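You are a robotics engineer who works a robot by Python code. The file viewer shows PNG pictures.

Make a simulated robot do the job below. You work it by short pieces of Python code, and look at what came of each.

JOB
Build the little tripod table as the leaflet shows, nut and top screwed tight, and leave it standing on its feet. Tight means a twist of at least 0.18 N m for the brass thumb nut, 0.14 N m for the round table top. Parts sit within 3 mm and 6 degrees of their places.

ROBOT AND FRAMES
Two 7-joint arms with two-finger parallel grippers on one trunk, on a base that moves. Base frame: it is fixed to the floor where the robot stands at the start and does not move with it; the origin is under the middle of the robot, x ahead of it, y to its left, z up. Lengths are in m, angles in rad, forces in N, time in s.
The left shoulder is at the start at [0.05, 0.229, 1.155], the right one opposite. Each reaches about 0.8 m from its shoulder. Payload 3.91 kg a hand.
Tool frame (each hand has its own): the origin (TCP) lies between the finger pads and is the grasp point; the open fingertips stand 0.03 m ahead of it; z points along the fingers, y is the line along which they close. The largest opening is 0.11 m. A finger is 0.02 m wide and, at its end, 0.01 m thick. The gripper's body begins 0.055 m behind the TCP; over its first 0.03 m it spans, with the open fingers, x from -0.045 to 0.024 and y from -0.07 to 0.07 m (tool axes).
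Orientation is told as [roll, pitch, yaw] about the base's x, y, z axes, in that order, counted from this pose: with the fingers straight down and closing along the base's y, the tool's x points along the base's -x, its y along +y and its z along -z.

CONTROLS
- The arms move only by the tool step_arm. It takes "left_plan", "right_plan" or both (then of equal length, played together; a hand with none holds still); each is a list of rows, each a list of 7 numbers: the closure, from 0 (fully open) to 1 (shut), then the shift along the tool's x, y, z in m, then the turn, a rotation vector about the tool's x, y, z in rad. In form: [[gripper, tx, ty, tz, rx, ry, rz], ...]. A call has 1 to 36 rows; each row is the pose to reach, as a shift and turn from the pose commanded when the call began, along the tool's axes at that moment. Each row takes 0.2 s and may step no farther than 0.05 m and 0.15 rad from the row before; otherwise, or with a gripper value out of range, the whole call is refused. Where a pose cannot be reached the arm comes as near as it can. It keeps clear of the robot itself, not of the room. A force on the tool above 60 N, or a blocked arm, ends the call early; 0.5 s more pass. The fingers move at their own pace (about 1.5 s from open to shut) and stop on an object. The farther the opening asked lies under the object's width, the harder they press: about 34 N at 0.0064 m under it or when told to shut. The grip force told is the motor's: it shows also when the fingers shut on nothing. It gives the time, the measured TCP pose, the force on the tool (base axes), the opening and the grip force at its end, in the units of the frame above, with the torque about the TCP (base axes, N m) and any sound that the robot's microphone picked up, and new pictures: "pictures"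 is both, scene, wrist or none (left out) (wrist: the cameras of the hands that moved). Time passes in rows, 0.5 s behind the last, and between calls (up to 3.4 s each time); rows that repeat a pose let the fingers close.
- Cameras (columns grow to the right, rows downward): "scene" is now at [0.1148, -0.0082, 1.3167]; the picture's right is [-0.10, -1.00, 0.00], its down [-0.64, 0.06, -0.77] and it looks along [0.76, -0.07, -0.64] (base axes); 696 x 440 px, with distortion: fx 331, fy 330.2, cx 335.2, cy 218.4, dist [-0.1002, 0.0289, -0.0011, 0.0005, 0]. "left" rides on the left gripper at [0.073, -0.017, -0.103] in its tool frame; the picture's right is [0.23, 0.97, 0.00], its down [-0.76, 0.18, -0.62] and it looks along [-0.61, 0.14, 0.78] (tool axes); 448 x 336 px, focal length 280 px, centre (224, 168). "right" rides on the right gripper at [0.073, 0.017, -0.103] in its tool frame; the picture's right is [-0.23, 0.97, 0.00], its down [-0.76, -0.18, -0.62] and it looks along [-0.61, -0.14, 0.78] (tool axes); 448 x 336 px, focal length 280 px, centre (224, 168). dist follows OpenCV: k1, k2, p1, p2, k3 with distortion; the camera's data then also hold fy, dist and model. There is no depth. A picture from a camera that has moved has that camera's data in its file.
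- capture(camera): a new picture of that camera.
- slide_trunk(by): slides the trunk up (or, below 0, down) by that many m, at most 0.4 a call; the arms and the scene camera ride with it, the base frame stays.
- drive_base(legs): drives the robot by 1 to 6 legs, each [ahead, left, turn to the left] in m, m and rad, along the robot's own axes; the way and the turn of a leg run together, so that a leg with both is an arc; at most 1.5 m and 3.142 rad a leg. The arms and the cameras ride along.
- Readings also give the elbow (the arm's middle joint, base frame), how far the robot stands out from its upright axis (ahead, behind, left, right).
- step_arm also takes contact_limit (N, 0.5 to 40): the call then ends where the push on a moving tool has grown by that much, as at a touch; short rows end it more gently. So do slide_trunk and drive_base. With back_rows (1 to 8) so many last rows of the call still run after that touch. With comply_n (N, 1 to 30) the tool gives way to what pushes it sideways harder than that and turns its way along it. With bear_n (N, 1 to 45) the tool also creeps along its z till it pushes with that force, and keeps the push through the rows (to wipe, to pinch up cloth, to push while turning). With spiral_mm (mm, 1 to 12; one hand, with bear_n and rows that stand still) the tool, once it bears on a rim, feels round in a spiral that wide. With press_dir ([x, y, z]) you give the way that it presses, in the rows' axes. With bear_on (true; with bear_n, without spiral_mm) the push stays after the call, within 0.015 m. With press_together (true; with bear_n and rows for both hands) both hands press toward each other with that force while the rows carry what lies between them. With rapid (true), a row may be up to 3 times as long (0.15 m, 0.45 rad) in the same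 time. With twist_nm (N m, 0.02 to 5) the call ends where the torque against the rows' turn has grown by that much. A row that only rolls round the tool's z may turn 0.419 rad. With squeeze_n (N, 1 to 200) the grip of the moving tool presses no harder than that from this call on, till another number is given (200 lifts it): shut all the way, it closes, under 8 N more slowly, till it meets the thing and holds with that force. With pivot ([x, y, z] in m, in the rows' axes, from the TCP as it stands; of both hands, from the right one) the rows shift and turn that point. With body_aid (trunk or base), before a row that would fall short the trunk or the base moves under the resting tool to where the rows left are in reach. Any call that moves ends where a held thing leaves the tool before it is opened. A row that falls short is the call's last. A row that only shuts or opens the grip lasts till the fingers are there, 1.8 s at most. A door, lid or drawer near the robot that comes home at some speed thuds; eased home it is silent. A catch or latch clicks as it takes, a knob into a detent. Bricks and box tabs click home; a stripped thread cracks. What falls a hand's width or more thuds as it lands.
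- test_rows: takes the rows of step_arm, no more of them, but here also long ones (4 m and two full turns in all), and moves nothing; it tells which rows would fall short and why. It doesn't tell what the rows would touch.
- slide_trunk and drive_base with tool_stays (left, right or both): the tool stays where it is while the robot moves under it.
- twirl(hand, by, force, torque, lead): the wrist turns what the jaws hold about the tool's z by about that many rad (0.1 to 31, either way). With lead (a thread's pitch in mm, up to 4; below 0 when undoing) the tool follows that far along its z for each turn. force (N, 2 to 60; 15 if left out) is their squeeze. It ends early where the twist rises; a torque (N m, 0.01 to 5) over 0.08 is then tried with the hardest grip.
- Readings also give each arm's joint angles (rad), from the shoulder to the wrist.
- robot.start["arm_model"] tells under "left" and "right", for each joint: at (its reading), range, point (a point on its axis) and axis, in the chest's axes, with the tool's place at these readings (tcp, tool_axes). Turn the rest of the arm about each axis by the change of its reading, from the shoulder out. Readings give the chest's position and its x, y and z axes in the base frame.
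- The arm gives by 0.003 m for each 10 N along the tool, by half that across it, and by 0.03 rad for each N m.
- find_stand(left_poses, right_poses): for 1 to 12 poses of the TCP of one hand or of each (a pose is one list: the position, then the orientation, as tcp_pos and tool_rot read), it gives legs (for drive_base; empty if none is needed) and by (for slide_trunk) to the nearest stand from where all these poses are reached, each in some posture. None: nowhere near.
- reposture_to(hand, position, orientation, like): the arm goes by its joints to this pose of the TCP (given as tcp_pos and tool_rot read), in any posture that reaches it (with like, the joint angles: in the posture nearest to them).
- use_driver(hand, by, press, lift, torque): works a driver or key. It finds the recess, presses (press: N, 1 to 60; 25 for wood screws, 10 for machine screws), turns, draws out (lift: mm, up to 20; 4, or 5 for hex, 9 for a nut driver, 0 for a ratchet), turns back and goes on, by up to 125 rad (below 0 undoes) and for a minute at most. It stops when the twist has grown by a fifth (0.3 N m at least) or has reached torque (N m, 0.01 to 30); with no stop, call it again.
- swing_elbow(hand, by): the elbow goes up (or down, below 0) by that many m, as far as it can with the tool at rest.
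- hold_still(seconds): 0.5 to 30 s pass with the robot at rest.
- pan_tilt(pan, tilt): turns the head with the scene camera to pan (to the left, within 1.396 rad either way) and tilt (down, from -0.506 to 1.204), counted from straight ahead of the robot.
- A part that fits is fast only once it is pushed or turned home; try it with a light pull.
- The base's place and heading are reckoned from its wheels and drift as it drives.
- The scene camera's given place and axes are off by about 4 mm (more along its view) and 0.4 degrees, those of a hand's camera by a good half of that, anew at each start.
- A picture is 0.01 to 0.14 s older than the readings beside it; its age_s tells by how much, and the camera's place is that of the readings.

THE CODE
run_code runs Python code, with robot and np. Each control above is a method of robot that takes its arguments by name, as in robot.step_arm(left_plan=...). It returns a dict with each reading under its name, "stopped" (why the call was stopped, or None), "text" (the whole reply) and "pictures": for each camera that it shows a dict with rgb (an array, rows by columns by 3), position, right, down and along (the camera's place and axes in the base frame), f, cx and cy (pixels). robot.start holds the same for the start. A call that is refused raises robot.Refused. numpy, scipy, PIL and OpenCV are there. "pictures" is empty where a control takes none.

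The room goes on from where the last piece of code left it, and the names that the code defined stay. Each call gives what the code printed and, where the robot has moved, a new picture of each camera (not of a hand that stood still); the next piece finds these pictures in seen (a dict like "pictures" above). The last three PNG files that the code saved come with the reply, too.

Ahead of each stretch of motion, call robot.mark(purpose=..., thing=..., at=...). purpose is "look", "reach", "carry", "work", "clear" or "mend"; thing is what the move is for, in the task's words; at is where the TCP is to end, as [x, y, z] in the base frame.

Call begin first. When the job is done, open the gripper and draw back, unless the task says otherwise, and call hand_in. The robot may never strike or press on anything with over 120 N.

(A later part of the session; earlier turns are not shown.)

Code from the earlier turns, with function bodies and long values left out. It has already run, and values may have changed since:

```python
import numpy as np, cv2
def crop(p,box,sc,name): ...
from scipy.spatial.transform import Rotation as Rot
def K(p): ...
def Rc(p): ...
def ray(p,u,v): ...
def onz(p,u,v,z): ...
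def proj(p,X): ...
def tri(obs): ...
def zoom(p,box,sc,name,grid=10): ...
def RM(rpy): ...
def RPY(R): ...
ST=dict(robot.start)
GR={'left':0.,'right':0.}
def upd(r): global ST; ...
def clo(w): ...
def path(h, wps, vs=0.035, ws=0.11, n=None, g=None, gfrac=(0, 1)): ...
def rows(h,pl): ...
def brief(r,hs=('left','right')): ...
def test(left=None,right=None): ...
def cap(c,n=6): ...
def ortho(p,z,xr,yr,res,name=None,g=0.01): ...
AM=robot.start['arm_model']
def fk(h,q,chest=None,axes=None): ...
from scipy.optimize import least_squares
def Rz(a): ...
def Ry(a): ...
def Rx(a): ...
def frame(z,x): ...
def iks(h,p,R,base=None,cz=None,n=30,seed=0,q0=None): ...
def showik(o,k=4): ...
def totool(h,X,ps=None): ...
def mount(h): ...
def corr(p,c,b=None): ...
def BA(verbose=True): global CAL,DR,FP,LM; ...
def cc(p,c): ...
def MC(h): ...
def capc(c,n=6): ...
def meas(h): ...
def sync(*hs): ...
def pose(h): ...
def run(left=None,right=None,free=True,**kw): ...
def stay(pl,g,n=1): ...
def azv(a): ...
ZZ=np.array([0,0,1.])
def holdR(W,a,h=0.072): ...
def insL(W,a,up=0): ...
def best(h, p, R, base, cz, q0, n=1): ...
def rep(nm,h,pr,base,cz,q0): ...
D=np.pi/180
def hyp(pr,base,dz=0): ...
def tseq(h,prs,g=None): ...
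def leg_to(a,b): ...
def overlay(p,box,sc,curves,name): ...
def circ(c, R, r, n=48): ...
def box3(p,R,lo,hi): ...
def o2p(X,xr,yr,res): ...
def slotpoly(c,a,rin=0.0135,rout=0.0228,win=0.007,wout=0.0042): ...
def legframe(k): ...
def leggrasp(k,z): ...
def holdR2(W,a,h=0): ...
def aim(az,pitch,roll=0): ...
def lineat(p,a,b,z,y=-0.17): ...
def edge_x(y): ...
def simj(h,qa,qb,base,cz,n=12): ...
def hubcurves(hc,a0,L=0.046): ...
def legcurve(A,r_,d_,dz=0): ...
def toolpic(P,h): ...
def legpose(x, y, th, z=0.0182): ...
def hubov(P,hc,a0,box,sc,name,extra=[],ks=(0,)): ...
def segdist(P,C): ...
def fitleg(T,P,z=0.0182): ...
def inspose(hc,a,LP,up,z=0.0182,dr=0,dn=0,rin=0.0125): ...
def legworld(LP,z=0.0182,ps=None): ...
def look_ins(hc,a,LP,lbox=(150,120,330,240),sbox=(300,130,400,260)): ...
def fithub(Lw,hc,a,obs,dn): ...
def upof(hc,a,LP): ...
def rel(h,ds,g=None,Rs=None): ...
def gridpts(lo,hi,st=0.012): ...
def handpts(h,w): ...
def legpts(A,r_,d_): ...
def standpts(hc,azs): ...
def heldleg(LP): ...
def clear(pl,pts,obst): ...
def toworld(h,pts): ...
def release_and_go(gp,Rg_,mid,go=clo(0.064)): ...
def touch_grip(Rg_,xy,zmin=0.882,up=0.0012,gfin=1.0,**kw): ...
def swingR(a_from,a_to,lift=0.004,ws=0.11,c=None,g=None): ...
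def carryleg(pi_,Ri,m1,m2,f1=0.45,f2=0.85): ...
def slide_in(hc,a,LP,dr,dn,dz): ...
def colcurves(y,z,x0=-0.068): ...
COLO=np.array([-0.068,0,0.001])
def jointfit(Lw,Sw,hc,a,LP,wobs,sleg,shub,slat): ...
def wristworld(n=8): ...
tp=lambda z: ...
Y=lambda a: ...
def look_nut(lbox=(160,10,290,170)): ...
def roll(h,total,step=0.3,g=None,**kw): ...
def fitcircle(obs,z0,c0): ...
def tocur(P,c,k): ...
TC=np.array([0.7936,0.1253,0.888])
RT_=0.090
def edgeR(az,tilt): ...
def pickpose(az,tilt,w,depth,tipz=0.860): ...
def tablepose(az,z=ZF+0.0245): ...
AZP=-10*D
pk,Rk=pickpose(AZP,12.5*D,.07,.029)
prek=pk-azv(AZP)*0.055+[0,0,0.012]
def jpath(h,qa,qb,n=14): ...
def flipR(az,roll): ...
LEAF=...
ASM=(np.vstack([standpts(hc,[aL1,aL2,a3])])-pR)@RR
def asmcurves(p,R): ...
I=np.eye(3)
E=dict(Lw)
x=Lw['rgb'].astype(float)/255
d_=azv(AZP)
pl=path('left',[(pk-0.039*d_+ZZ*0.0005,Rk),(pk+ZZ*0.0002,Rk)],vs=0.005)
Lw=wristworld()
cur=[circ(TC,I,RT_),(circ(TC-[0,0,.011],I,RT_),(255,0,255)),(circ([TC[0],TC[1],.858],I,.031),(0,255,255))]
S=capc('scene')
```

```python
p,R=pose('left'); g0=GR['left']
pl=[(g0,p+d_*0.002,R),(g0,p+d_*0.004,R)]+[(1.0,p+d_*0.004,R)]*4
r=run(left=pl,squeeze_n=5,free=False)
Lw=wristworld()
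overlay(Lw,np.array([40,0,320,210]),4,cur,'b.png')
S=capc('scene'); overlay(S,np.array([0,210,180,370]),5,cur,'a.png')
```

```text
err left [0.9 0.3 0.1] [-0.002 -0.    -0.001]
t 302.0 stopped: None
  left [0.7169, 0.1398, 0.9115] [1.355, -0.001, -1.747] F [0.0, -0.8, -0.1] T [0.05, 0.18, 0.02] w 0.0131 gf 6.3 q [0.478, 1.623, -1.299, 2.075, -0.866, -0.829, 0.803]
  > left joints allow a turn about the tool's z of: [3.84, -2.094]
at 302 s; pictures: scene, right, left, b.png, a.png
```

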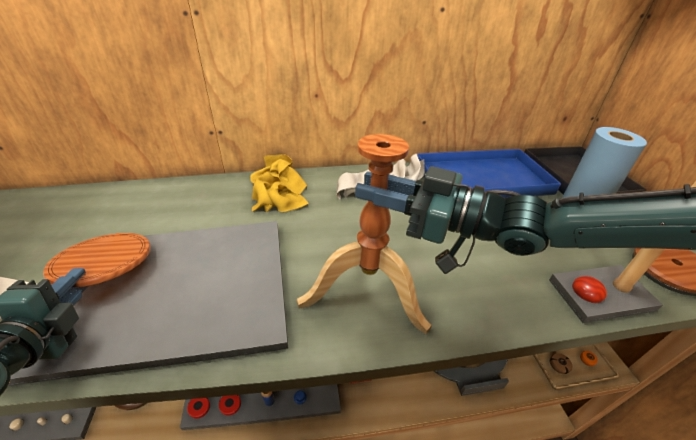

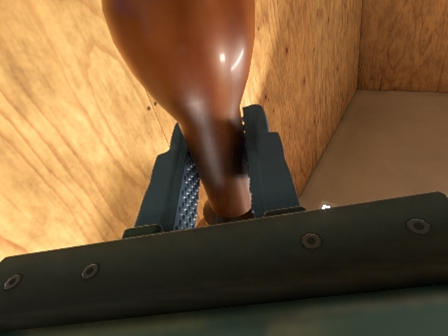

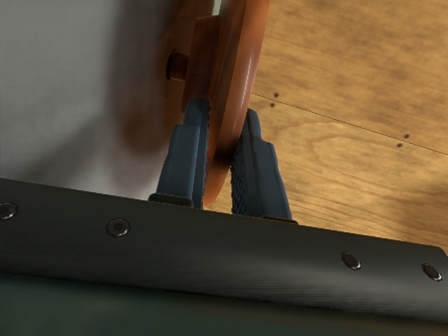

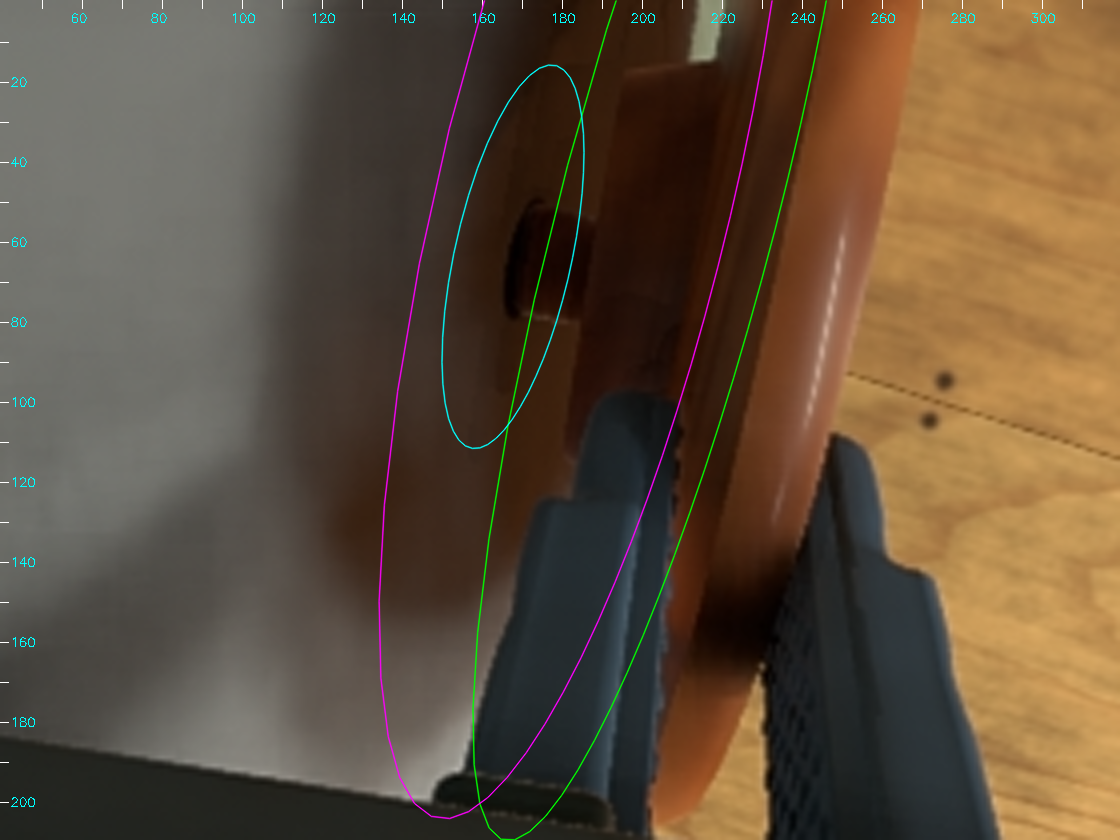

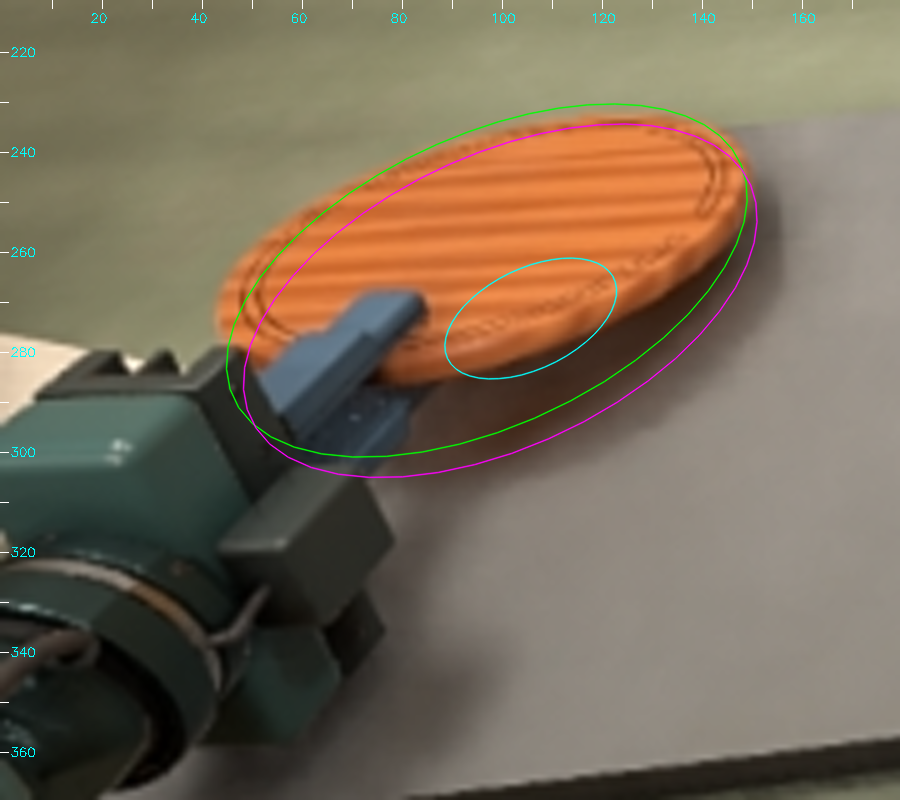

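```python
p,R=pose('left')
robot.mark(purpose='carry',thing='round table top',at=[0.655,-0.264,1.17])
u=(R[:,1]+ZZ); u/=np.linalg.norm(u)
pl=[(1.0,p,R)]*2+[(1.0,p+u*d,R) for d in (0.001,0.003,0.006,0.009,0.013,0.017,0.021,0.025,0.029,0.032)]
r=run(left=pl,squeeze_n=200,contact_limit=8)
Lt=toolpic(cap('left',16),'left')
E=dict(Lt); x=Lt['rgb'].astype(float)/255; E['rgb']=(np.clip(x*1.5,0,1)**0.7*255).astype(np.uint8)
zoom(E,np.array([120,0,320,210]),5,'b.png')
S=capc('scene'); overlay(S,np.array([0,190,180,350]),5,cur,'a.png')
```

```text
err left [-0.2  1.1 -0.6] [-0.002  0.002 -0.001]
t 304.8 stopped: None
  left [0.7192, 0.14, 0.9426] [1.353, -0.001, -1.747] F [-0.6, -0.2, -2.7] T [0.01, 0.19, -0.02] w 0.0121 gf 33.7 q [0.506, 1.696, -1.253, 2.14, -0.78, -0.784, 0.759]
  > left joints allow a turn about the tool's z of: [3.84, -2.269]
at 305 s; pictures: scene, left, b.png, a.png
```

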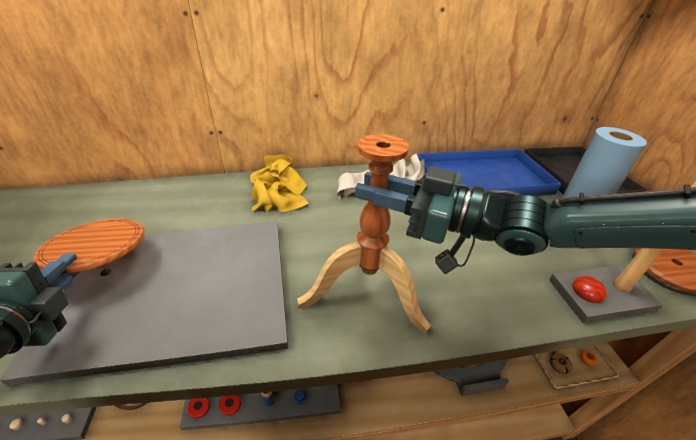

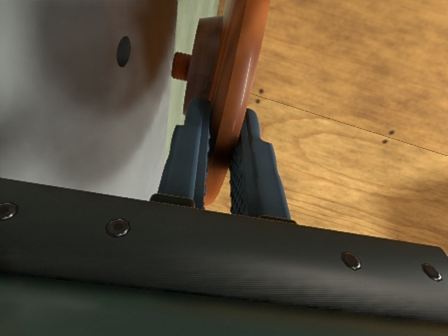

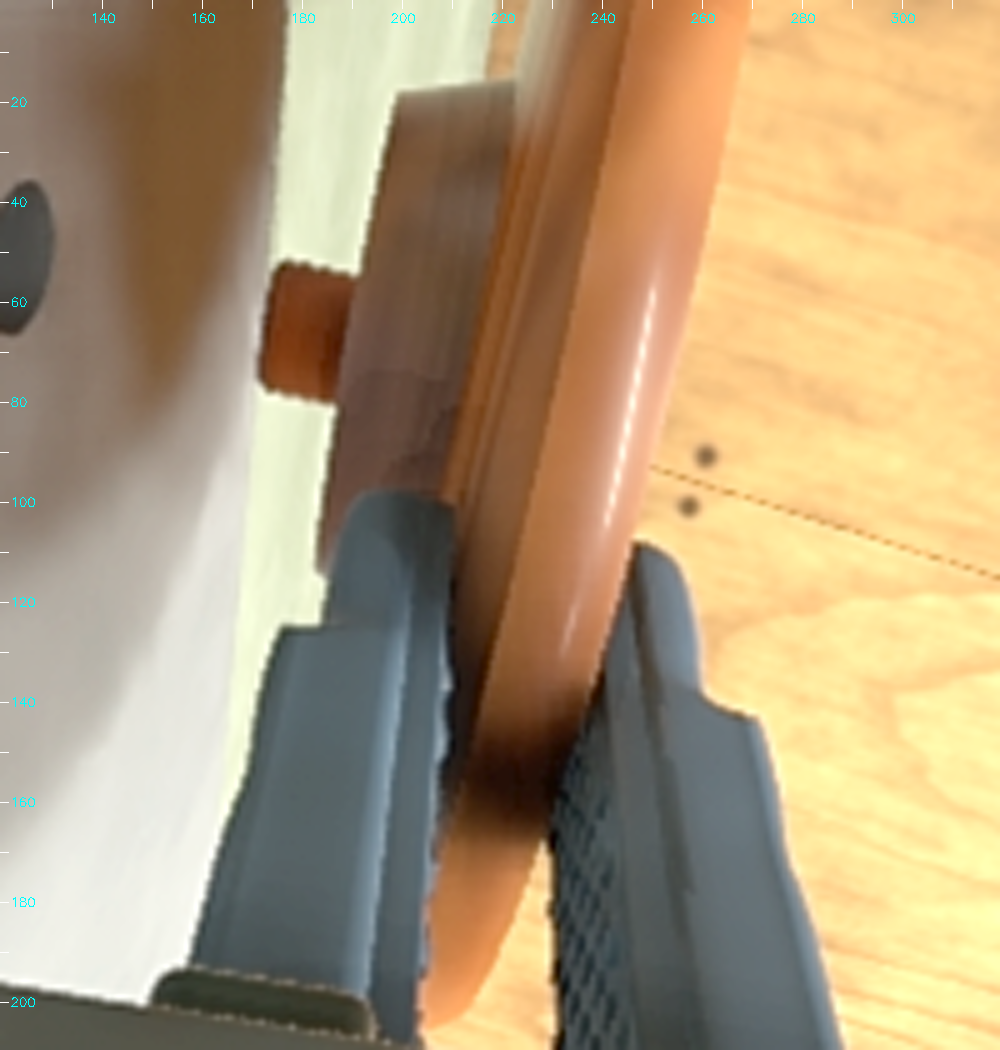

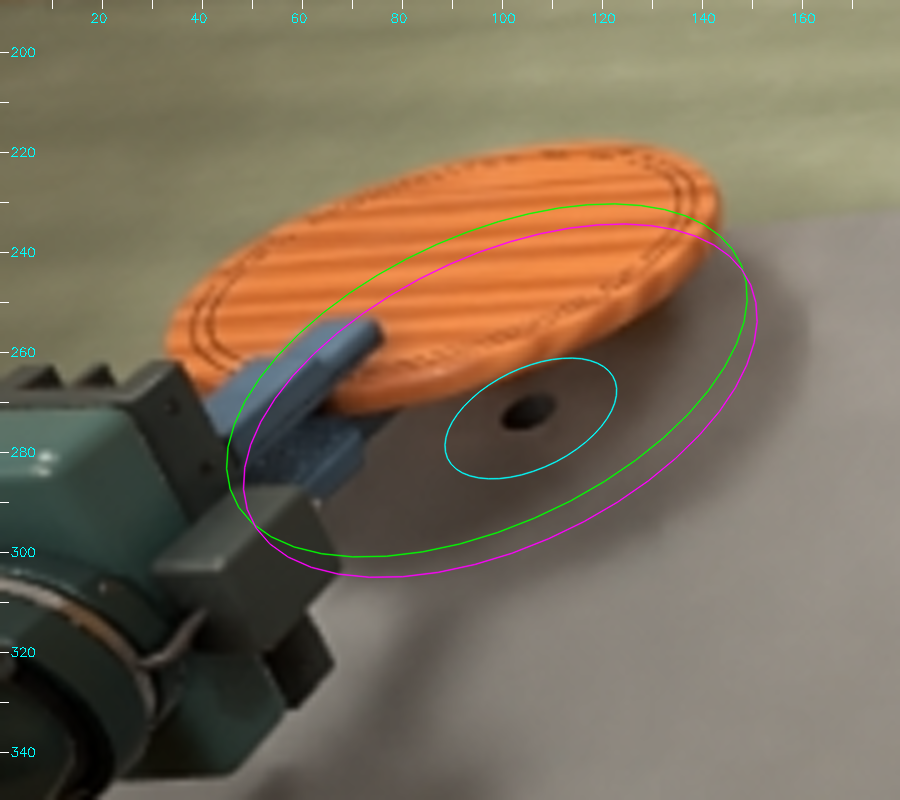

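```python
Lt=toolpic(cap('left',32),'left'); Lt0=Lt
E=dict(Lt); x=Lt['rgb'].astype(float)/255; E['rgb']=(np.clip(x*1.8,0,1)**0.7*255).astype(np.uint8)
zoom(E,np.array([164,42,204,90]),20,'c.png',grid=5)
def topcurves(c,Rt,dims=(0.0895,0.006,0.032,0.024,0.009,0.036)):
    Rp,h,rb,hb,rs,hs=dims; B=Rt[:,[2,0,1]]; a=Rt[:,1]
    return [circ(c+a*h,B,Rp,96),circ(c-a*h,B,Rp,96),(circ(c-a*h,B,rb),(0,255,255)),(circ(c-a*hb,B,rb),(0,255,255)),(circ(c-a*hb,B,rs),(255,0,255)),(circ(c-a*hs,B,rs),(255,0,255))]
c0=np.array([-0.001,0,0.0885])
overlay(E,np.array([120,0,320,210]),5,topcurves(c0,np.eye(3)),'b.png')
S=capc('scene',16); p,R=pose('left')
overlay(S,np.array([20,200,160,300]),8,topcurves(p+R@c0,R)[:2],'a.png')
print(Lt['position'])
```

```text
[ 0.07029492 -0.01497975 -0.10073665]
at 305 s; pictures: c.png, b.png, a.png
```

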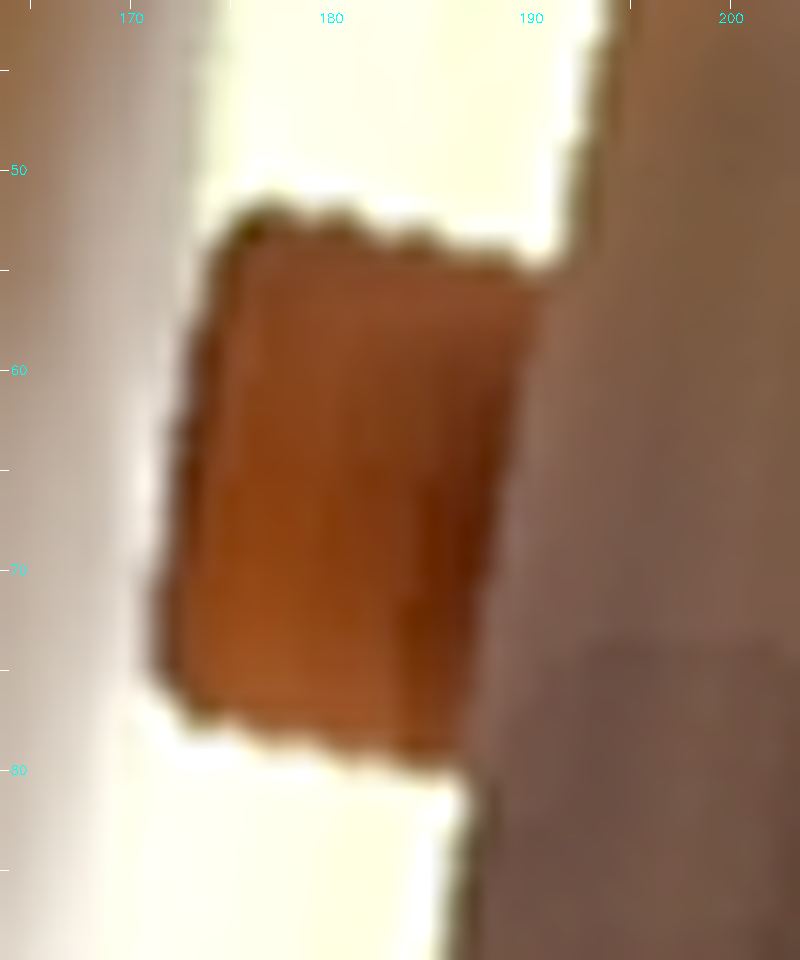

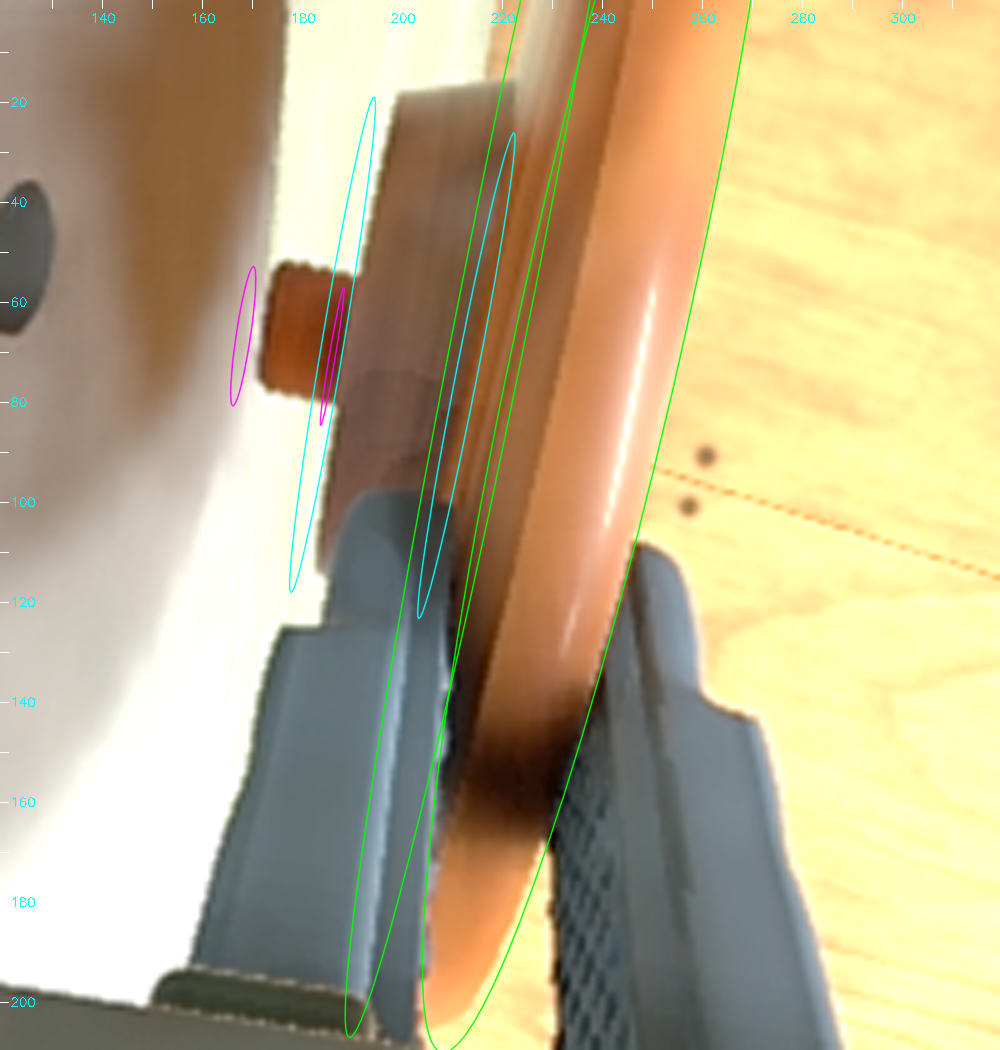

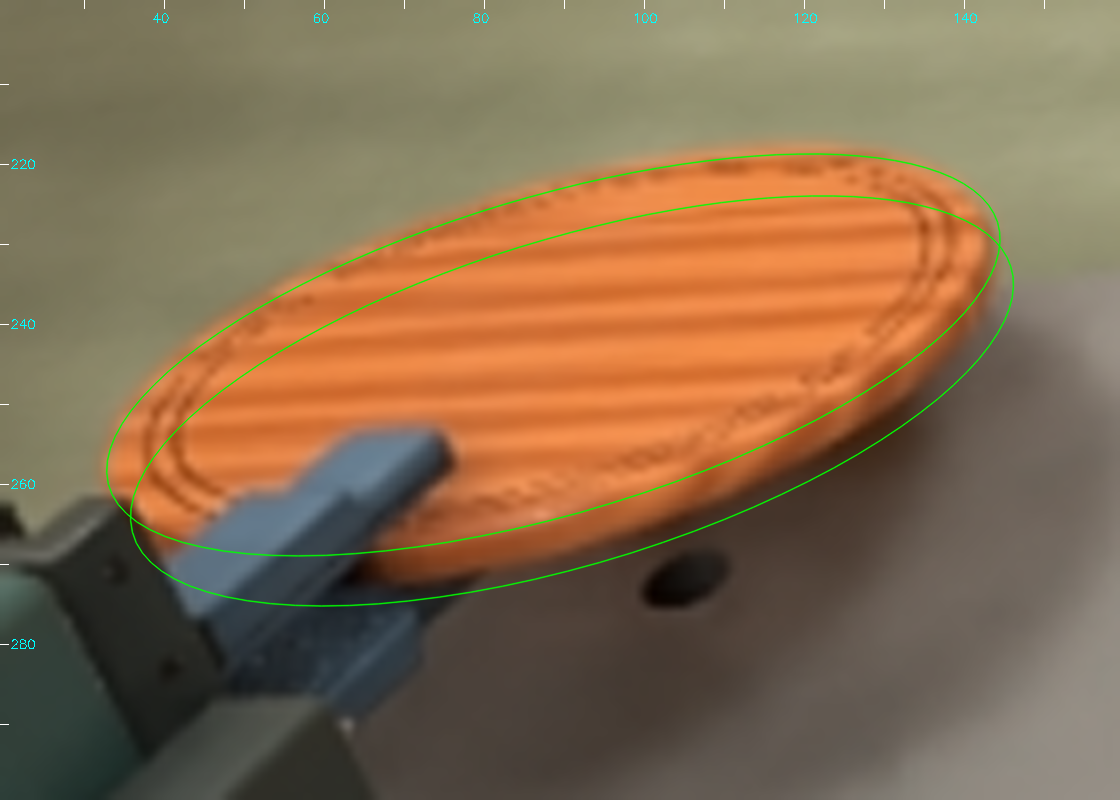

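```python
def edgepts(P,seeds,half=4.0,chan=None):
    # seeds: (u,v,nu,nv); strongest colour step along the normal, sub-pixel
    im=P['rgb'].astype(np.float32); out=[]
    for u,v,nu,nv in seeds:
        n=np.array([nu,nv],float); n/=np.linalg.norm(n); s=np.arange(-half,half+.01,.1)
        pr=0
        for k in(-.7,0,.7):
            xs=(u+s*n[0]-k*n[1]).astype(np.float32); ys=(v+s*n[1]+k*n[0]).astype(np.float32)
            pr=pr+cv2.remap(im,xs[None],ys[None],cv2.INTER_CUBIC)[0]
        g=np.linalg.norm(pr[6:]-pr[:-6],axis=1); w=np.clip(g-0.6*g.max(),0,None); s0=(w*s[3:-3]).sum()/w.sum()
        out.append([u+s0*n[0],v+s0*n[1]])
    return np.array(out)
def dcurve(P,C,uv):
    q=proj(P,C); a=q[:-1]; b=q[1:]; d=b-a; o=[]
    for x in uv:
        t=np.clip(((x-a)*d).sum(1)/((d*d).sum(1)+1e-12),0,1); e=x-(a+t[:,None]*d); i=np.argmin((e*e).sum(1))
        o.append(np.sign(d[i,0]*e[i,1]-d[i,1]*e[i,0])*np.linalg.norm(e[i]))
    return np.array(o)
def sild(P,c,a,r,uv):
    # signed distance of rays to a cylinder's side, in px
    o=[]
    for x in uv:
        O,d=ray(P,*x); n=np.cross(d,a); n/=np.linalg.norm(n); o.append((abs((c-O)@n)-r)/np.linalg.norm(c-O)*300)
    return np.array(o)
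eTop=edgepts(Lt,[(268,4,1,.2),(264.5,20,1,.2),(260.5,40,1,.2),(256.5,60,1,.22),(252,80,1,.23),(247.5,100,1,.24),(226,175,1,.35),(222,185,1,.4),(217,196,1,.55)],3)
eEnd=edgepts(Lt,[(207,204.5,0,1),(210,203.5,.5,1)],2.5)
eStud=edgepts(Lt,[(u,51.9+(u-177)*.19,-.2,1) for u in np.arange(177,188.1,1)]+[(u,77.6+(u-173.5)*.21,-.2,1) for u in np.arange(174,184.1,1)],2.5)
eSE=edgepts(Lt,[(173,60,1,.16),(172.2,65,1,.16),(171.5,70,1,.16)],1.5)
eBoss=edgepts(Lt,[(198,22,1,.16),(196,33,1,.16),(193.3,47,1,.16),(186.5,86,1,.16),(185,96,1,.16),(183.3,108,1,.16)],2.5)
eBend=np.array([[199.3,18.2],[183.3,114.3]])
eS=edgepts(S,[(33.2,258,1,0),(37,249,1,.7),(48,239,1,1.3),(62,231,1,2),(80,223.5,1,3),(100,218.5,1,7),(120,217.3,0,1),(135,220,-1,2),(142,225,-1,.7),(144.3,230,1,0)],2.5)
pL,RL=pose('left')
def unpack(x): 
    Rt=Rot.from_rotvec([x[3],0,x[4]]).as_matrix(); return np.array(x[:3]),Rt
def res(x):
    c,Rt=unpack(x); B=Rt[:,[2,0,1]]; a=Rt[:,1]; Rp,rb,hb,rs,hs=x[5:10]
    top=circ(c+a*.0055,B,Rp-.0008,200)
    o=[dcurve(Lt,top,eTop),sild(Lt,c,a,Rp,eEnd),sild(Lt,c,a,rs,eStud)*.5,dcurve(Lt,circ(c-a*hs,B,rs-.001,100),eSE),dcurve(Lt,circ(c-a*hb,B,rb,200),eBoss),sild(Lt,c,a,rb,eBend),
       dcurve(S,pL+(top+x[10:13])@RL.T,eS)*1.5,x[10:13]/.002,[(c[1])/.0005,(Rp-.09)/.001]]
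    return np.concatenate(o)
so=least_squares(res,[0,0,.0885,0,0,.09,.031,.021,.0085,.033,0,0,0],x_scale=.001); XT=so.x
cov=np.linalg.inv(so.jac.T@so.jac)*.4**2
print(XT.round(4)); print(np.sqrt(np.diag(cov)).round(4)); print(so.fun.round(1))
cT,RtT=unpack(XT)
overlay(E,np.array([120,0,320,210]),5,topcurves(cT,RtT,(XT[5],.0055,XT[6],XT[7],XT[8],XT[9])),'b.png')
pR_,RR_=pose('right'); Fc=pR_+RR_@COLO
overlay(S,np.array([345,120,420,280]),7,[circ(Fc,I,.033),circ(Fc,I,.009),(circ(Fc-[0,0,.208],I,.0228),(255,0,255))],'a.png'); print(Fc)
```

```text
[ 0.0008  0.0006  0.0905  0.0032 -0.      0.0889  0.0311  0.0219  0.0086
  0.0337  0.0004 -0.0002 -0.0001]
[0.0002 0.0002 0.0005 0.0024 0.0018 0.0002 0.0002 0.0002 0.0001 0.0002
 0.0006 0.0004 0.0006]
[-0.7 -0.5 -0.2  0.1  0.   0.8  0.1 -0.2 -0.2  0.5 -1.3 -0.1 -0.1 -0.
  0.1  0.1 -0.1 -0.1  0.   0.  -0.1 -0.   0.   0.1  0.   0.   0.1  0.
 -0.   0.   0.  -0.  -0.   0.   0.1  0.1 -0.1 -0.2 -0.3 -0.   0.2  0.1
  0.2 -0.3  0.3  1.1 -2.9  0.5 -0.1  0.7  0.5  0.5  0.2 -0.1 -0.7  0.2
 -0.1 -0.   1.1 -1.1]
[ 0.65598177 -0.35319813  1.12779921]
at 305 s; pictures: b.png, a.png
```

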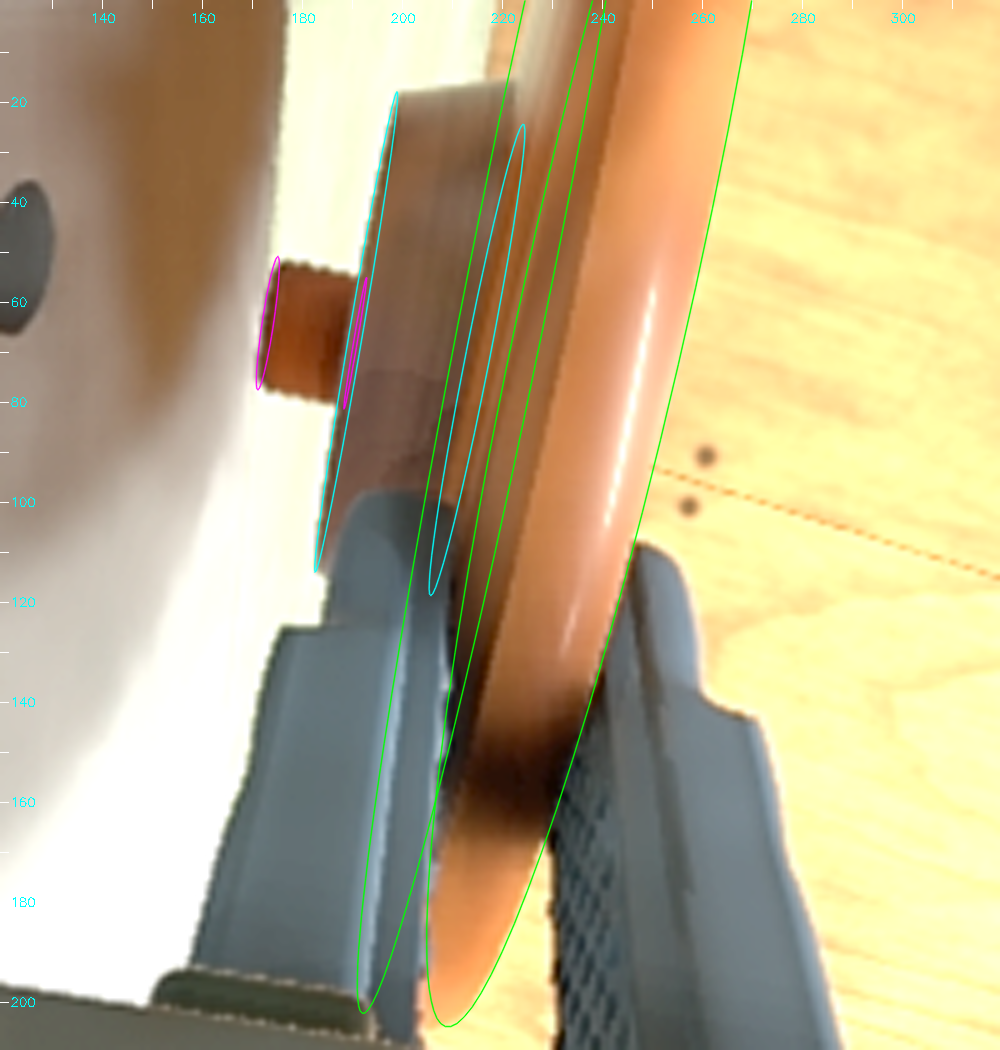

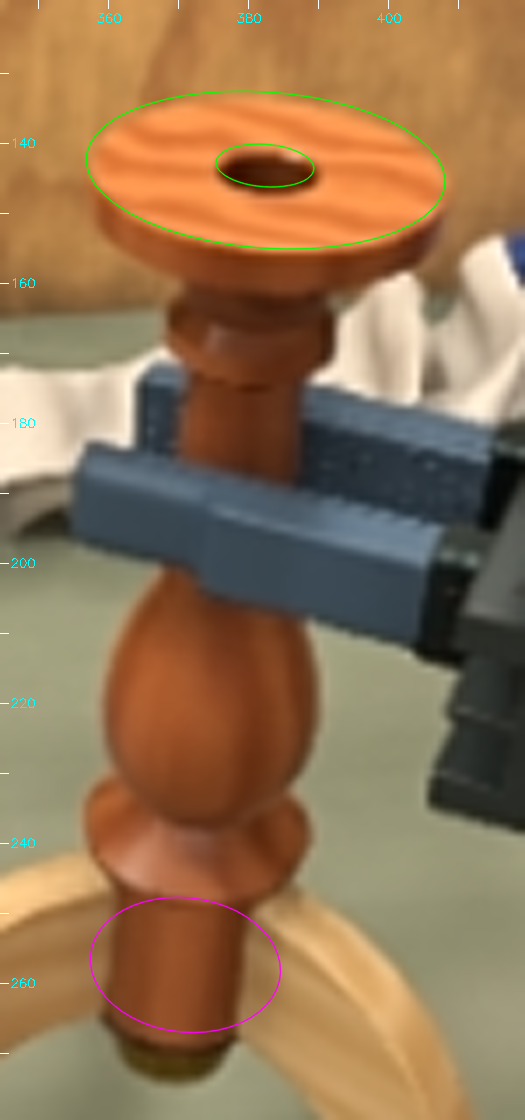

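```python
STUD=cT-RtT[:,1]*XT[9]   # stud tip in tool frame
def studpose(az,tip):
    R=edgeR(az,0)@RtT.T; return np.array(tip)-R@STUD,R
base=ST['robot x, y, heading']; cz=ST['chest position'][2]; q0=np.array(ST['left_joint angles'])
for az in (-25,-30,-40,-50,-70,-90,-110,-120,-130,-140):
    p,R=studpose(az*D,Fc); m,q,e=best('left',p,R,base,cz,q0); q0=q
    print(az,p.round(3),'m %.2f'%m,q.round(2),e.round(2))
print(np.array(AM['left']['range']).round(2).tolist())
for dz in (0,0.05,0.1,0.15):
    print('dz',dz); showik(iks('left',np.array([Fc[0],Fc[1],1.19]),Y(-40),cz=cz+dz,n=24),3)
```

```text
-25 [ 0.574 -0.316  1.161] m 0.26 [ 0.72 -0.06 -0.99  2.25 -0.61 -1.61 -0.89] [ 0.48 -0.05  0.93]
-30 [ 0.577 -0.309  1.161] m 0.21 [ 0.75  0.03 -0.97  2.31 -0.47 -1.56 -0.87] [ 0.5  -0.03  0.94]
-40 [ 0.586 -0.296  1.161] m 0.13 [ 0.86  0.29 -0.96  2.38 -0.17 -1.42 -0.72] [0.54 0.04 0.97]
-50 [ 0.597 -0.284  1.161] m 0.12 [ 1.02  0.57 -1.02  2.4   0.06 -1.15 -0.53] [0.56 0.12 1.02]
-70 [ 0.624 -0.268  1.161] m 0.27 [ 0.97  0.8  -0.87  2.24  0.67 -0.54 -0.94] [0.54 0.18 1.04]
-90 [ 0.655 -0.263  1.161] m 0.60 [ 0.85  0.66 -0.6   1.91  1.82 -0.7  -2.13] [0.53 0.15 1.  ]
-110 [ 0.686 -0.268  1.161] m 0.56 [ 0.89  0.28 -0.29  1.46  1.92 -1.36 -2.44] [0.55 0.04 0.98]
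-120 [ 0.701 -0.274  1.161] m 0.41 [ 1.03  0.22 -0.33  1.18  2.03 -1.55 -2.59] [0.56 0.02 1.02]
-130 [ 0.714 -0.283  1.161] m 0.25 [ 1.21  0.15 -0.4   0.82  2.11 -1.76 -2.75] [ 0.58 -0.01  1.07]
-140 [ 0.725 -0.294  1.161] m -1.00 [ 1.45  0.02 -0.49  0.28  2.12 -2.   -2.99] [ 0.58 -0.05  1.14]
[[-1.15, 2.97], [-0.4, 2.57], [-2.57, 2.57], [0.03, 2.51], [-2.86, 2.86], [-2.01, 2.01], [-3.0, 3.0]]
dz 0
   m 0.22 [ 2.09 -0.13 -1.76  0.73  2.1  -1.79  0.47] el [ 0.53 -0.09  1.31] wr [ 0.66 -0.35  1.38]
   m 0.13 [ 2.   -0.12 -1.53  0.73  1.88 -1.87  0.51] el [ 0.54 -0.09  1.29] wr [ 0.66 -0.35  1.38]
   m 0.06 [ 1.93 -0.13 -1.35  0.73  1.69 -1.94  0.52] el [ 0.54 -0.1   1.27] wr [ 0.66 -0.35  1.38]
dz 0.05
   m 0.14 [ 1.83 -0.06 -1.37  0.9  -1.48  1.87 -2.54] el [ 0.56 -0.08  1.29] wr [ 0.66 -0.35  1.38]
   m 0.11 [ 1.8  -0.07 -1.31  0.9   1.6  -1.9   0.61] el [ 0.56 -0.09  1.28] wr [ 0.66 -0.35  1.38]
   m 0.10 [ 1.79 -0.07 -1.29  0.9   1.58 -1.91  0.61] el [ 0.56 -0.09  1.28] wr [ 0.66 -0.35  1.38]
dz 0.1
   m 0.33 [ 1.86 -0.01 -1.63  1.    1.84 -1.67  0.63] el [ 0.57 -0.07  1.34] wr [ 0.66 -0.35  1.38]
   m 0.31 [ 1.83 -0.01 -1.58  1.    1.8  -1.7   0.64] el [ 0.57 -0.07  1.34] wr [ 0.66 -0.35  1.38]
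   m 0.29 [ 1.82 -0.01 -1.55  1.    1.77 -1.71  0.64] el [ 0.57 -0.07  1.33] wr [ 0.66 -0.35  1.38]
dz 0.15
   m 0.37 [ 1.73  0.01 -1.58  1.07 -1.43  1.64 -2.47] el [ 0.58 -0.06  1.36] wr [ 0.66 -0.35  1.38]
   m 0.37 [ 1.73  0.01 -1.58  1.07  1.71 -1.64  0.67] el [ 0.58 -0.06  1.36] wr [ 0.66 -0.35  1.38]
   m 0.24 [ 1.6  -0.   -1.36  1.07  1.5  -1.77  0.67] el [ 0.58 -0.07  1.32] wr [ 0.66 -0.35  1.38]
at 305 s; pictures: none, as the robot has not moved
```

```python
A0=-45*D
pH,RH_=studpose(A0,Fc+[0,0,0.012])
w1=(np.array([0.70,0.09,1.02]),edgeR(-16*D,8*D)); w2=(np.array([0.645,-0.06,1.14]),edgeR(-30*D,2*D)); w3=(pH+[0.005,0.07,0.022],edgeR(-42*D,0))
plc=path('left',[w1,w2,w3,(pH,RH_)],vs=0.024); print(len(plc))
t=test(left=plc)
TOPP=np.vstack([circ(cT+[0,h,0],np.eye(3)[:,[2,0,1]],r_,24) for h,r_ in[(0,.09),(0,.06),(-.022,.031),(-.034,.009)]])
obst=np.vstack([pR_+ASM@RR_.T,pR_+handpts('right',.024)@RR_.T,circ(Fc,I,.033),circ(Fc,I,.018)])
print(clear(plc,np.vstack([TOPP,handpts('left',.012)]),obst))
q0=np.array(ST['left_joint angles'])
for g,p,R in plc[::3]:
    m,q,e=best('left',p,R,base,cz,q0); q0=q; print(p.round(3),'m %.2f'%m,q.round(2),e.round(2))
```

```text
24
left hand would fall short: row 10, 11, 12, 13, 14, 15, 16, 17, 18, 19, 20, 21, 22, 23, 24 (row 10: joint 4 at its end (1 is at the shoulder); short by 0.03 m and 0.035 rad; another posture of the arm reaches the last pose; with body_aid the robot looks for a place from which the rows are in reach)
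[294, 291, 286, 281, 275, 270, 260, 245, 229, 204, 181, 154, 128, 100, 75, 56, 49, 53, 46, 26, 19, 15, 14, 14]
[0.719 0.138 0.945] m 0.37 [ 0.24  1.71 -1.01  2.14 -0.79 -0.81  0.8 ] [0.38 0.34 1.19]
[0.71  0.114 0.982] m 0.27 [ 0.33  1.77 -1.03  2.24 -0.76 -0.8   0.76] [0.38 0.34 1.2 ]
[0.69  0.063 1.042] m 0.10 [ 0.51  1.81 -1.04  2.41 -0.63 -0.77  0.6 ] [0.36 0.34 1.21]
[ 6.670e-01 -1.000e-03  1.093e+00] m -1.00 [ 0.1   1.86 -0.5   2.5  -0.53 -0.79  0.6 ] [0.39 0.32 1.24]
[ 0.643 -0.066  1.142] m -1.00 [-0.24  1.92  0.06  2.5  -0.35 -0.74  0.56] [0.42 0.3  1.26]
[ 0.62  -0.143  1.168] m -1.00 [-0.68  2.14  0.7   2.5  -0.04 -0.92  0.46] [0.48 0.25 1.29]
[ 0.596 -0.22   1.195] m -1.00 [-0.81  2.41  1.01  2.5   0.15 -1.15  0.46] [0.52 0.17 1.32]
[ 0.592 -0.279  1.176] m 0.01 [-1.1   2.56  1.21  2.42  0.09 -1.28  0.36] [0.57 0.12 1.27]
at 305 s; pictures: scene
```

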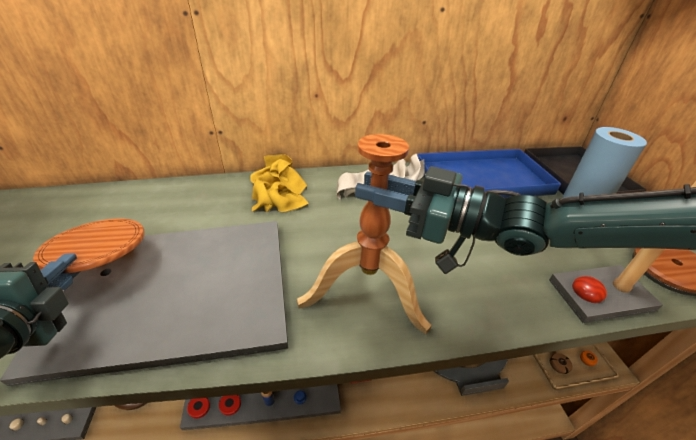

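```python
for A0 in(-45*D,-52*D,-60*D):
    pH,RH_=studpose(A0,Fc+[0,0,0.012])
    w1=(np.array([0.735,0.08,1.02]),edgeR(-22*D,8*D)); w2=(np.array([0.715,-0.06,1.135]),edgeR(-45*D,2*D)); w3=(pH+[0.035,0.07,0.026],edgeR(A0-2*D,0))
    plc=path('left',[w1,w2,w3,(pH,RH_)],vs=0.024); print(A0/D,len(plc))
    t=test(left=plc)
    turn=[(1.0,*studpose(a*D,Fc)) for a in np.linspace(A0/D-8,-130,9)]
    t=test(left=plc+turn)
    print(clear(plc,np.vstack([TOPP,handpts('left',.012)]),obst), min(clear(plc,np.vstack([TOPP,handpts('left',.012)]),LEAF)))
    q0=np.array(ST['left_joint angles'])
    for g,p,R in plc[::4]+plc[-1:]:
        m,q,e=best('left',p,R,base,cz,q0); q0=q; print(p.round(3),'m %.2f'%m,q.round(2),e.round(2))
```

```text
-45.0 25
every row is in reach
every row is in reach
[294, 291, 286, 280, 275, 272, 261, 245, 230, 205, 180, 153, 127, 101, 78, 59, 51, 56, 51, 39, 25, 19, 15, 14, 14] 63
[0.72  0.138 0.945] m 0.38 [ 0.24  1.71 -1.01  2.14 -0.79 -0.8   0.8 ] [0.38 0.34 1.19]
[0.73  0.097 0.997] m 0.33 [ 0.36  1.74 -0.96  2.19 -0.79 -0.66  0.77] [0.38 0.34 1.2 ]
[0.726 0.017 1.072] m 0.25 [ 0.49  1.69 -0.81  2.26 -0.62 -0.43  0.58] [0.38 0.34 1.18]
[ 0.71  -0.07   1.139] m 0.22 [ 0.52  1.43 -0.52  2.29  0.29 -0.32 -0.38] [0.42 0.32 1.12]
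[ 0.659 -0.161  1.175] m 0.08 [ 0.86  1.05 -0.69  2.44  0.39 -0.82 -0.59] [0.5  0.25 1.06]
[ 0.61  -0.252  1.187] m 0.08 [ 1.21  0.71 -1.09  2.44  0.16 -1.19 -0.39] [0.57 0.15 1.08]
[ 0.591 -0.29   1.173] m 0.12 [ 1.09  0.48 -1.07  2.4   0.01 -1.33 -0.49] [0.57 0.09 1.04]
[ 0.591 -0.29   1.173] m 0.12 [ 1.09  0.48 -1.07  2.4   0.01 -1.33 -0.5 ] [0.57 0.09 1.03]
-52.0 24
every row is in reach
every row is in reach
[294, 291, 286, 280, 274, 270, 257, 242, 224, 198, 172, 144, 117, 90, 68, 53, 53, 52, 43, 26, 20, 15, 14, 14] 63
[0.72  0.137 0.945] m 0.38 [ 0.24  1.71 -1.01  2.14 -0.79 -0.8   0.8 ] [0.38 0.34 1.19]
[0.731 0.095 1.001] m 0.33 [ 0.36  1.74 -0.96  2.19 -0.78 -0.65  0.76] [0.38 0.34 1.2 ]
[0.725 0.011 1.077] m 0.25 [ 0.49  1.68 -0.8   2.26 -0.6  -0.41  0.56] [0.38 0.34 1.18]
[ 0.706 -0.078  1.142] m 0.21 [ 0.55  1.4  -0.52  2.3   0.36 -0.34 -0.46] [0.42 0.32 1.11]
[ 0.656 -0.172  1.182] m 0.12 [ 0.9   1.06 -0.71  2.4   0.5  -0.71 -0.65] [0.5  0.25 1.07]
[ 0.611 -0.26   1.181] m 0.11 [ 1.12  0.73 -1.    2.41  0.23 -1.01 -0.49] [0.56 0.16 1.06]
[ 0.6   -0.282  1.173] m 0.12 [ 1.1   0.62 -1.04  2.39  0.14 -1.1  -0.49] [0.57 0.13 1.05]
-59.99999999999999 24
every row is in reach
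every row is in reach
[294, 291, 286, 280, 274, 271, 259, 244, 227, 202, 176, 149, 121, 94, 69, 52, 53, 52, 42, 26, 19, 15, 14, 14] 63
[0.72  0.137 0.945] m 0.38 [ 0.24  1.71 -1.01  2.14 -0.79 -0.8   0.8 ] [0.38 0.34 1.19]
[0.731 0.095 1.   ] m 0.33 [ 0.36  1.74 -0.96  2.19 -0.78 -0.65  0.76] [0.38 0.34 1.2 ]
[0.726 0.014 1.074] m 0.25 [ 0.49  1.69 -0.8   2.26 -0.61 -0.42  0.57] [0.38 0.34 1.18]
[ 0.709 -0.073  1.141] m 0.23 [ 0.51  1.42 -0.49  2.28  0.38 -0.3  -0.48] [0.42 0.32 1.12]
[ 0.664 -0.167  1.182] m 0.19 [ 0.88  1.12 -0.69  2.33  0.71 -0.53 -0.83] [0.49 0.26 1.08]
[ 0.621 -0.253  1.181] m 0.17 [ 1.02  0.8  -0.87  2.35  0.45 -0.77 -0.69] [0.54 0.18 1.05]
[ 0.61  -0.275  1.173] m 0.17 [ 1.02  0.71 -0.93  2.35  0.33 -0.84 -0.64] [0.55 0.16 1.04]
at 305 s; pictures: scene
```

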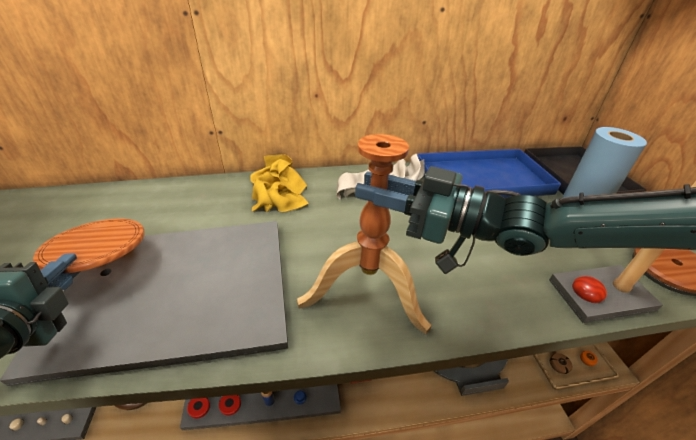

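```python
A0=-47*D
pH,RH_=studpose(A0,Fc+[0,0,0.012])
w1=(np.array([0.735,0.08,1.02]),edgeR(-22*D,8*D)); w2=(np.array([0.715,-0.06,1.135]),edgeR(-45*D,2*D)); w3=(pH+[0.035,0.07,0.026],edgeR(A0-2*D,0))
plc=path('left',[w1,w2,w3,(pH,RH_)],vs=0.022)
robot.mark(purpose='carry',thing='round table top',at=[float(v) for v in pH-ZZ*0.012])
r=run(left=plc); print(ST['chest position'],ST['left_elbow'],ST['right_tcp_pos'])
Lt=toolpic(cap('left',24),'left'); S=capc('scene',16)
E=dict(Lt); x=Lt['rgb'].astype(float)/255; E['rgb']=(np.clip(x*1.3,0,1)**0.75*255).astype(np.uint8)
pL,RL=meas('left'); tl=lambda X:(np.array(X)-pL)@RL
cs=topcurves(cT,RtT,(XT[5],.0055,XT[6],XT[7],XT[8],XT[9]))+[(tl(circ(Fc,I,.033)),(255,255,0)),(tl(circ(Fc,I,.009)),(255,255,0))]
overlay(E,np.array([90,0,280,170]),6,cs,'b.png')
overlay(S,np.array([290,70,480,200]),6,topcurves(pL+RL@cT,RL@RtT,(XT[5],.0055,XT[6],XT[7],XT[8],XT[9]))[:1]+[(circ(Fc,I,.033),(255,255,0))],'a.png')
```

```text
err left [ 0.9 -0.7 -0.2] [-0.001 -0.002 -0.001]
t 310.5 stopped: None
  left [0.5946, -0.2883, 1.1725] [1.576, 0.001, -2.392] F [0.4, -0.1, -2.4] T [0.15, 0.13, 0.03] w 0.0121 gf 33.6 q [1.114, 0.531, -1.086, 2.395, 0.04, -1.26, -0.466]
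  > left joints allow a turn about the tool's z of: [4.189, -2.269]
[0.1724, -0.1607, 1.1574] [0.5706, 0.0988, 1.0436] [0.6556, -0.3541, 1.0597]
at 311 s; pictures: scene, right, left, b.png, a.png
```

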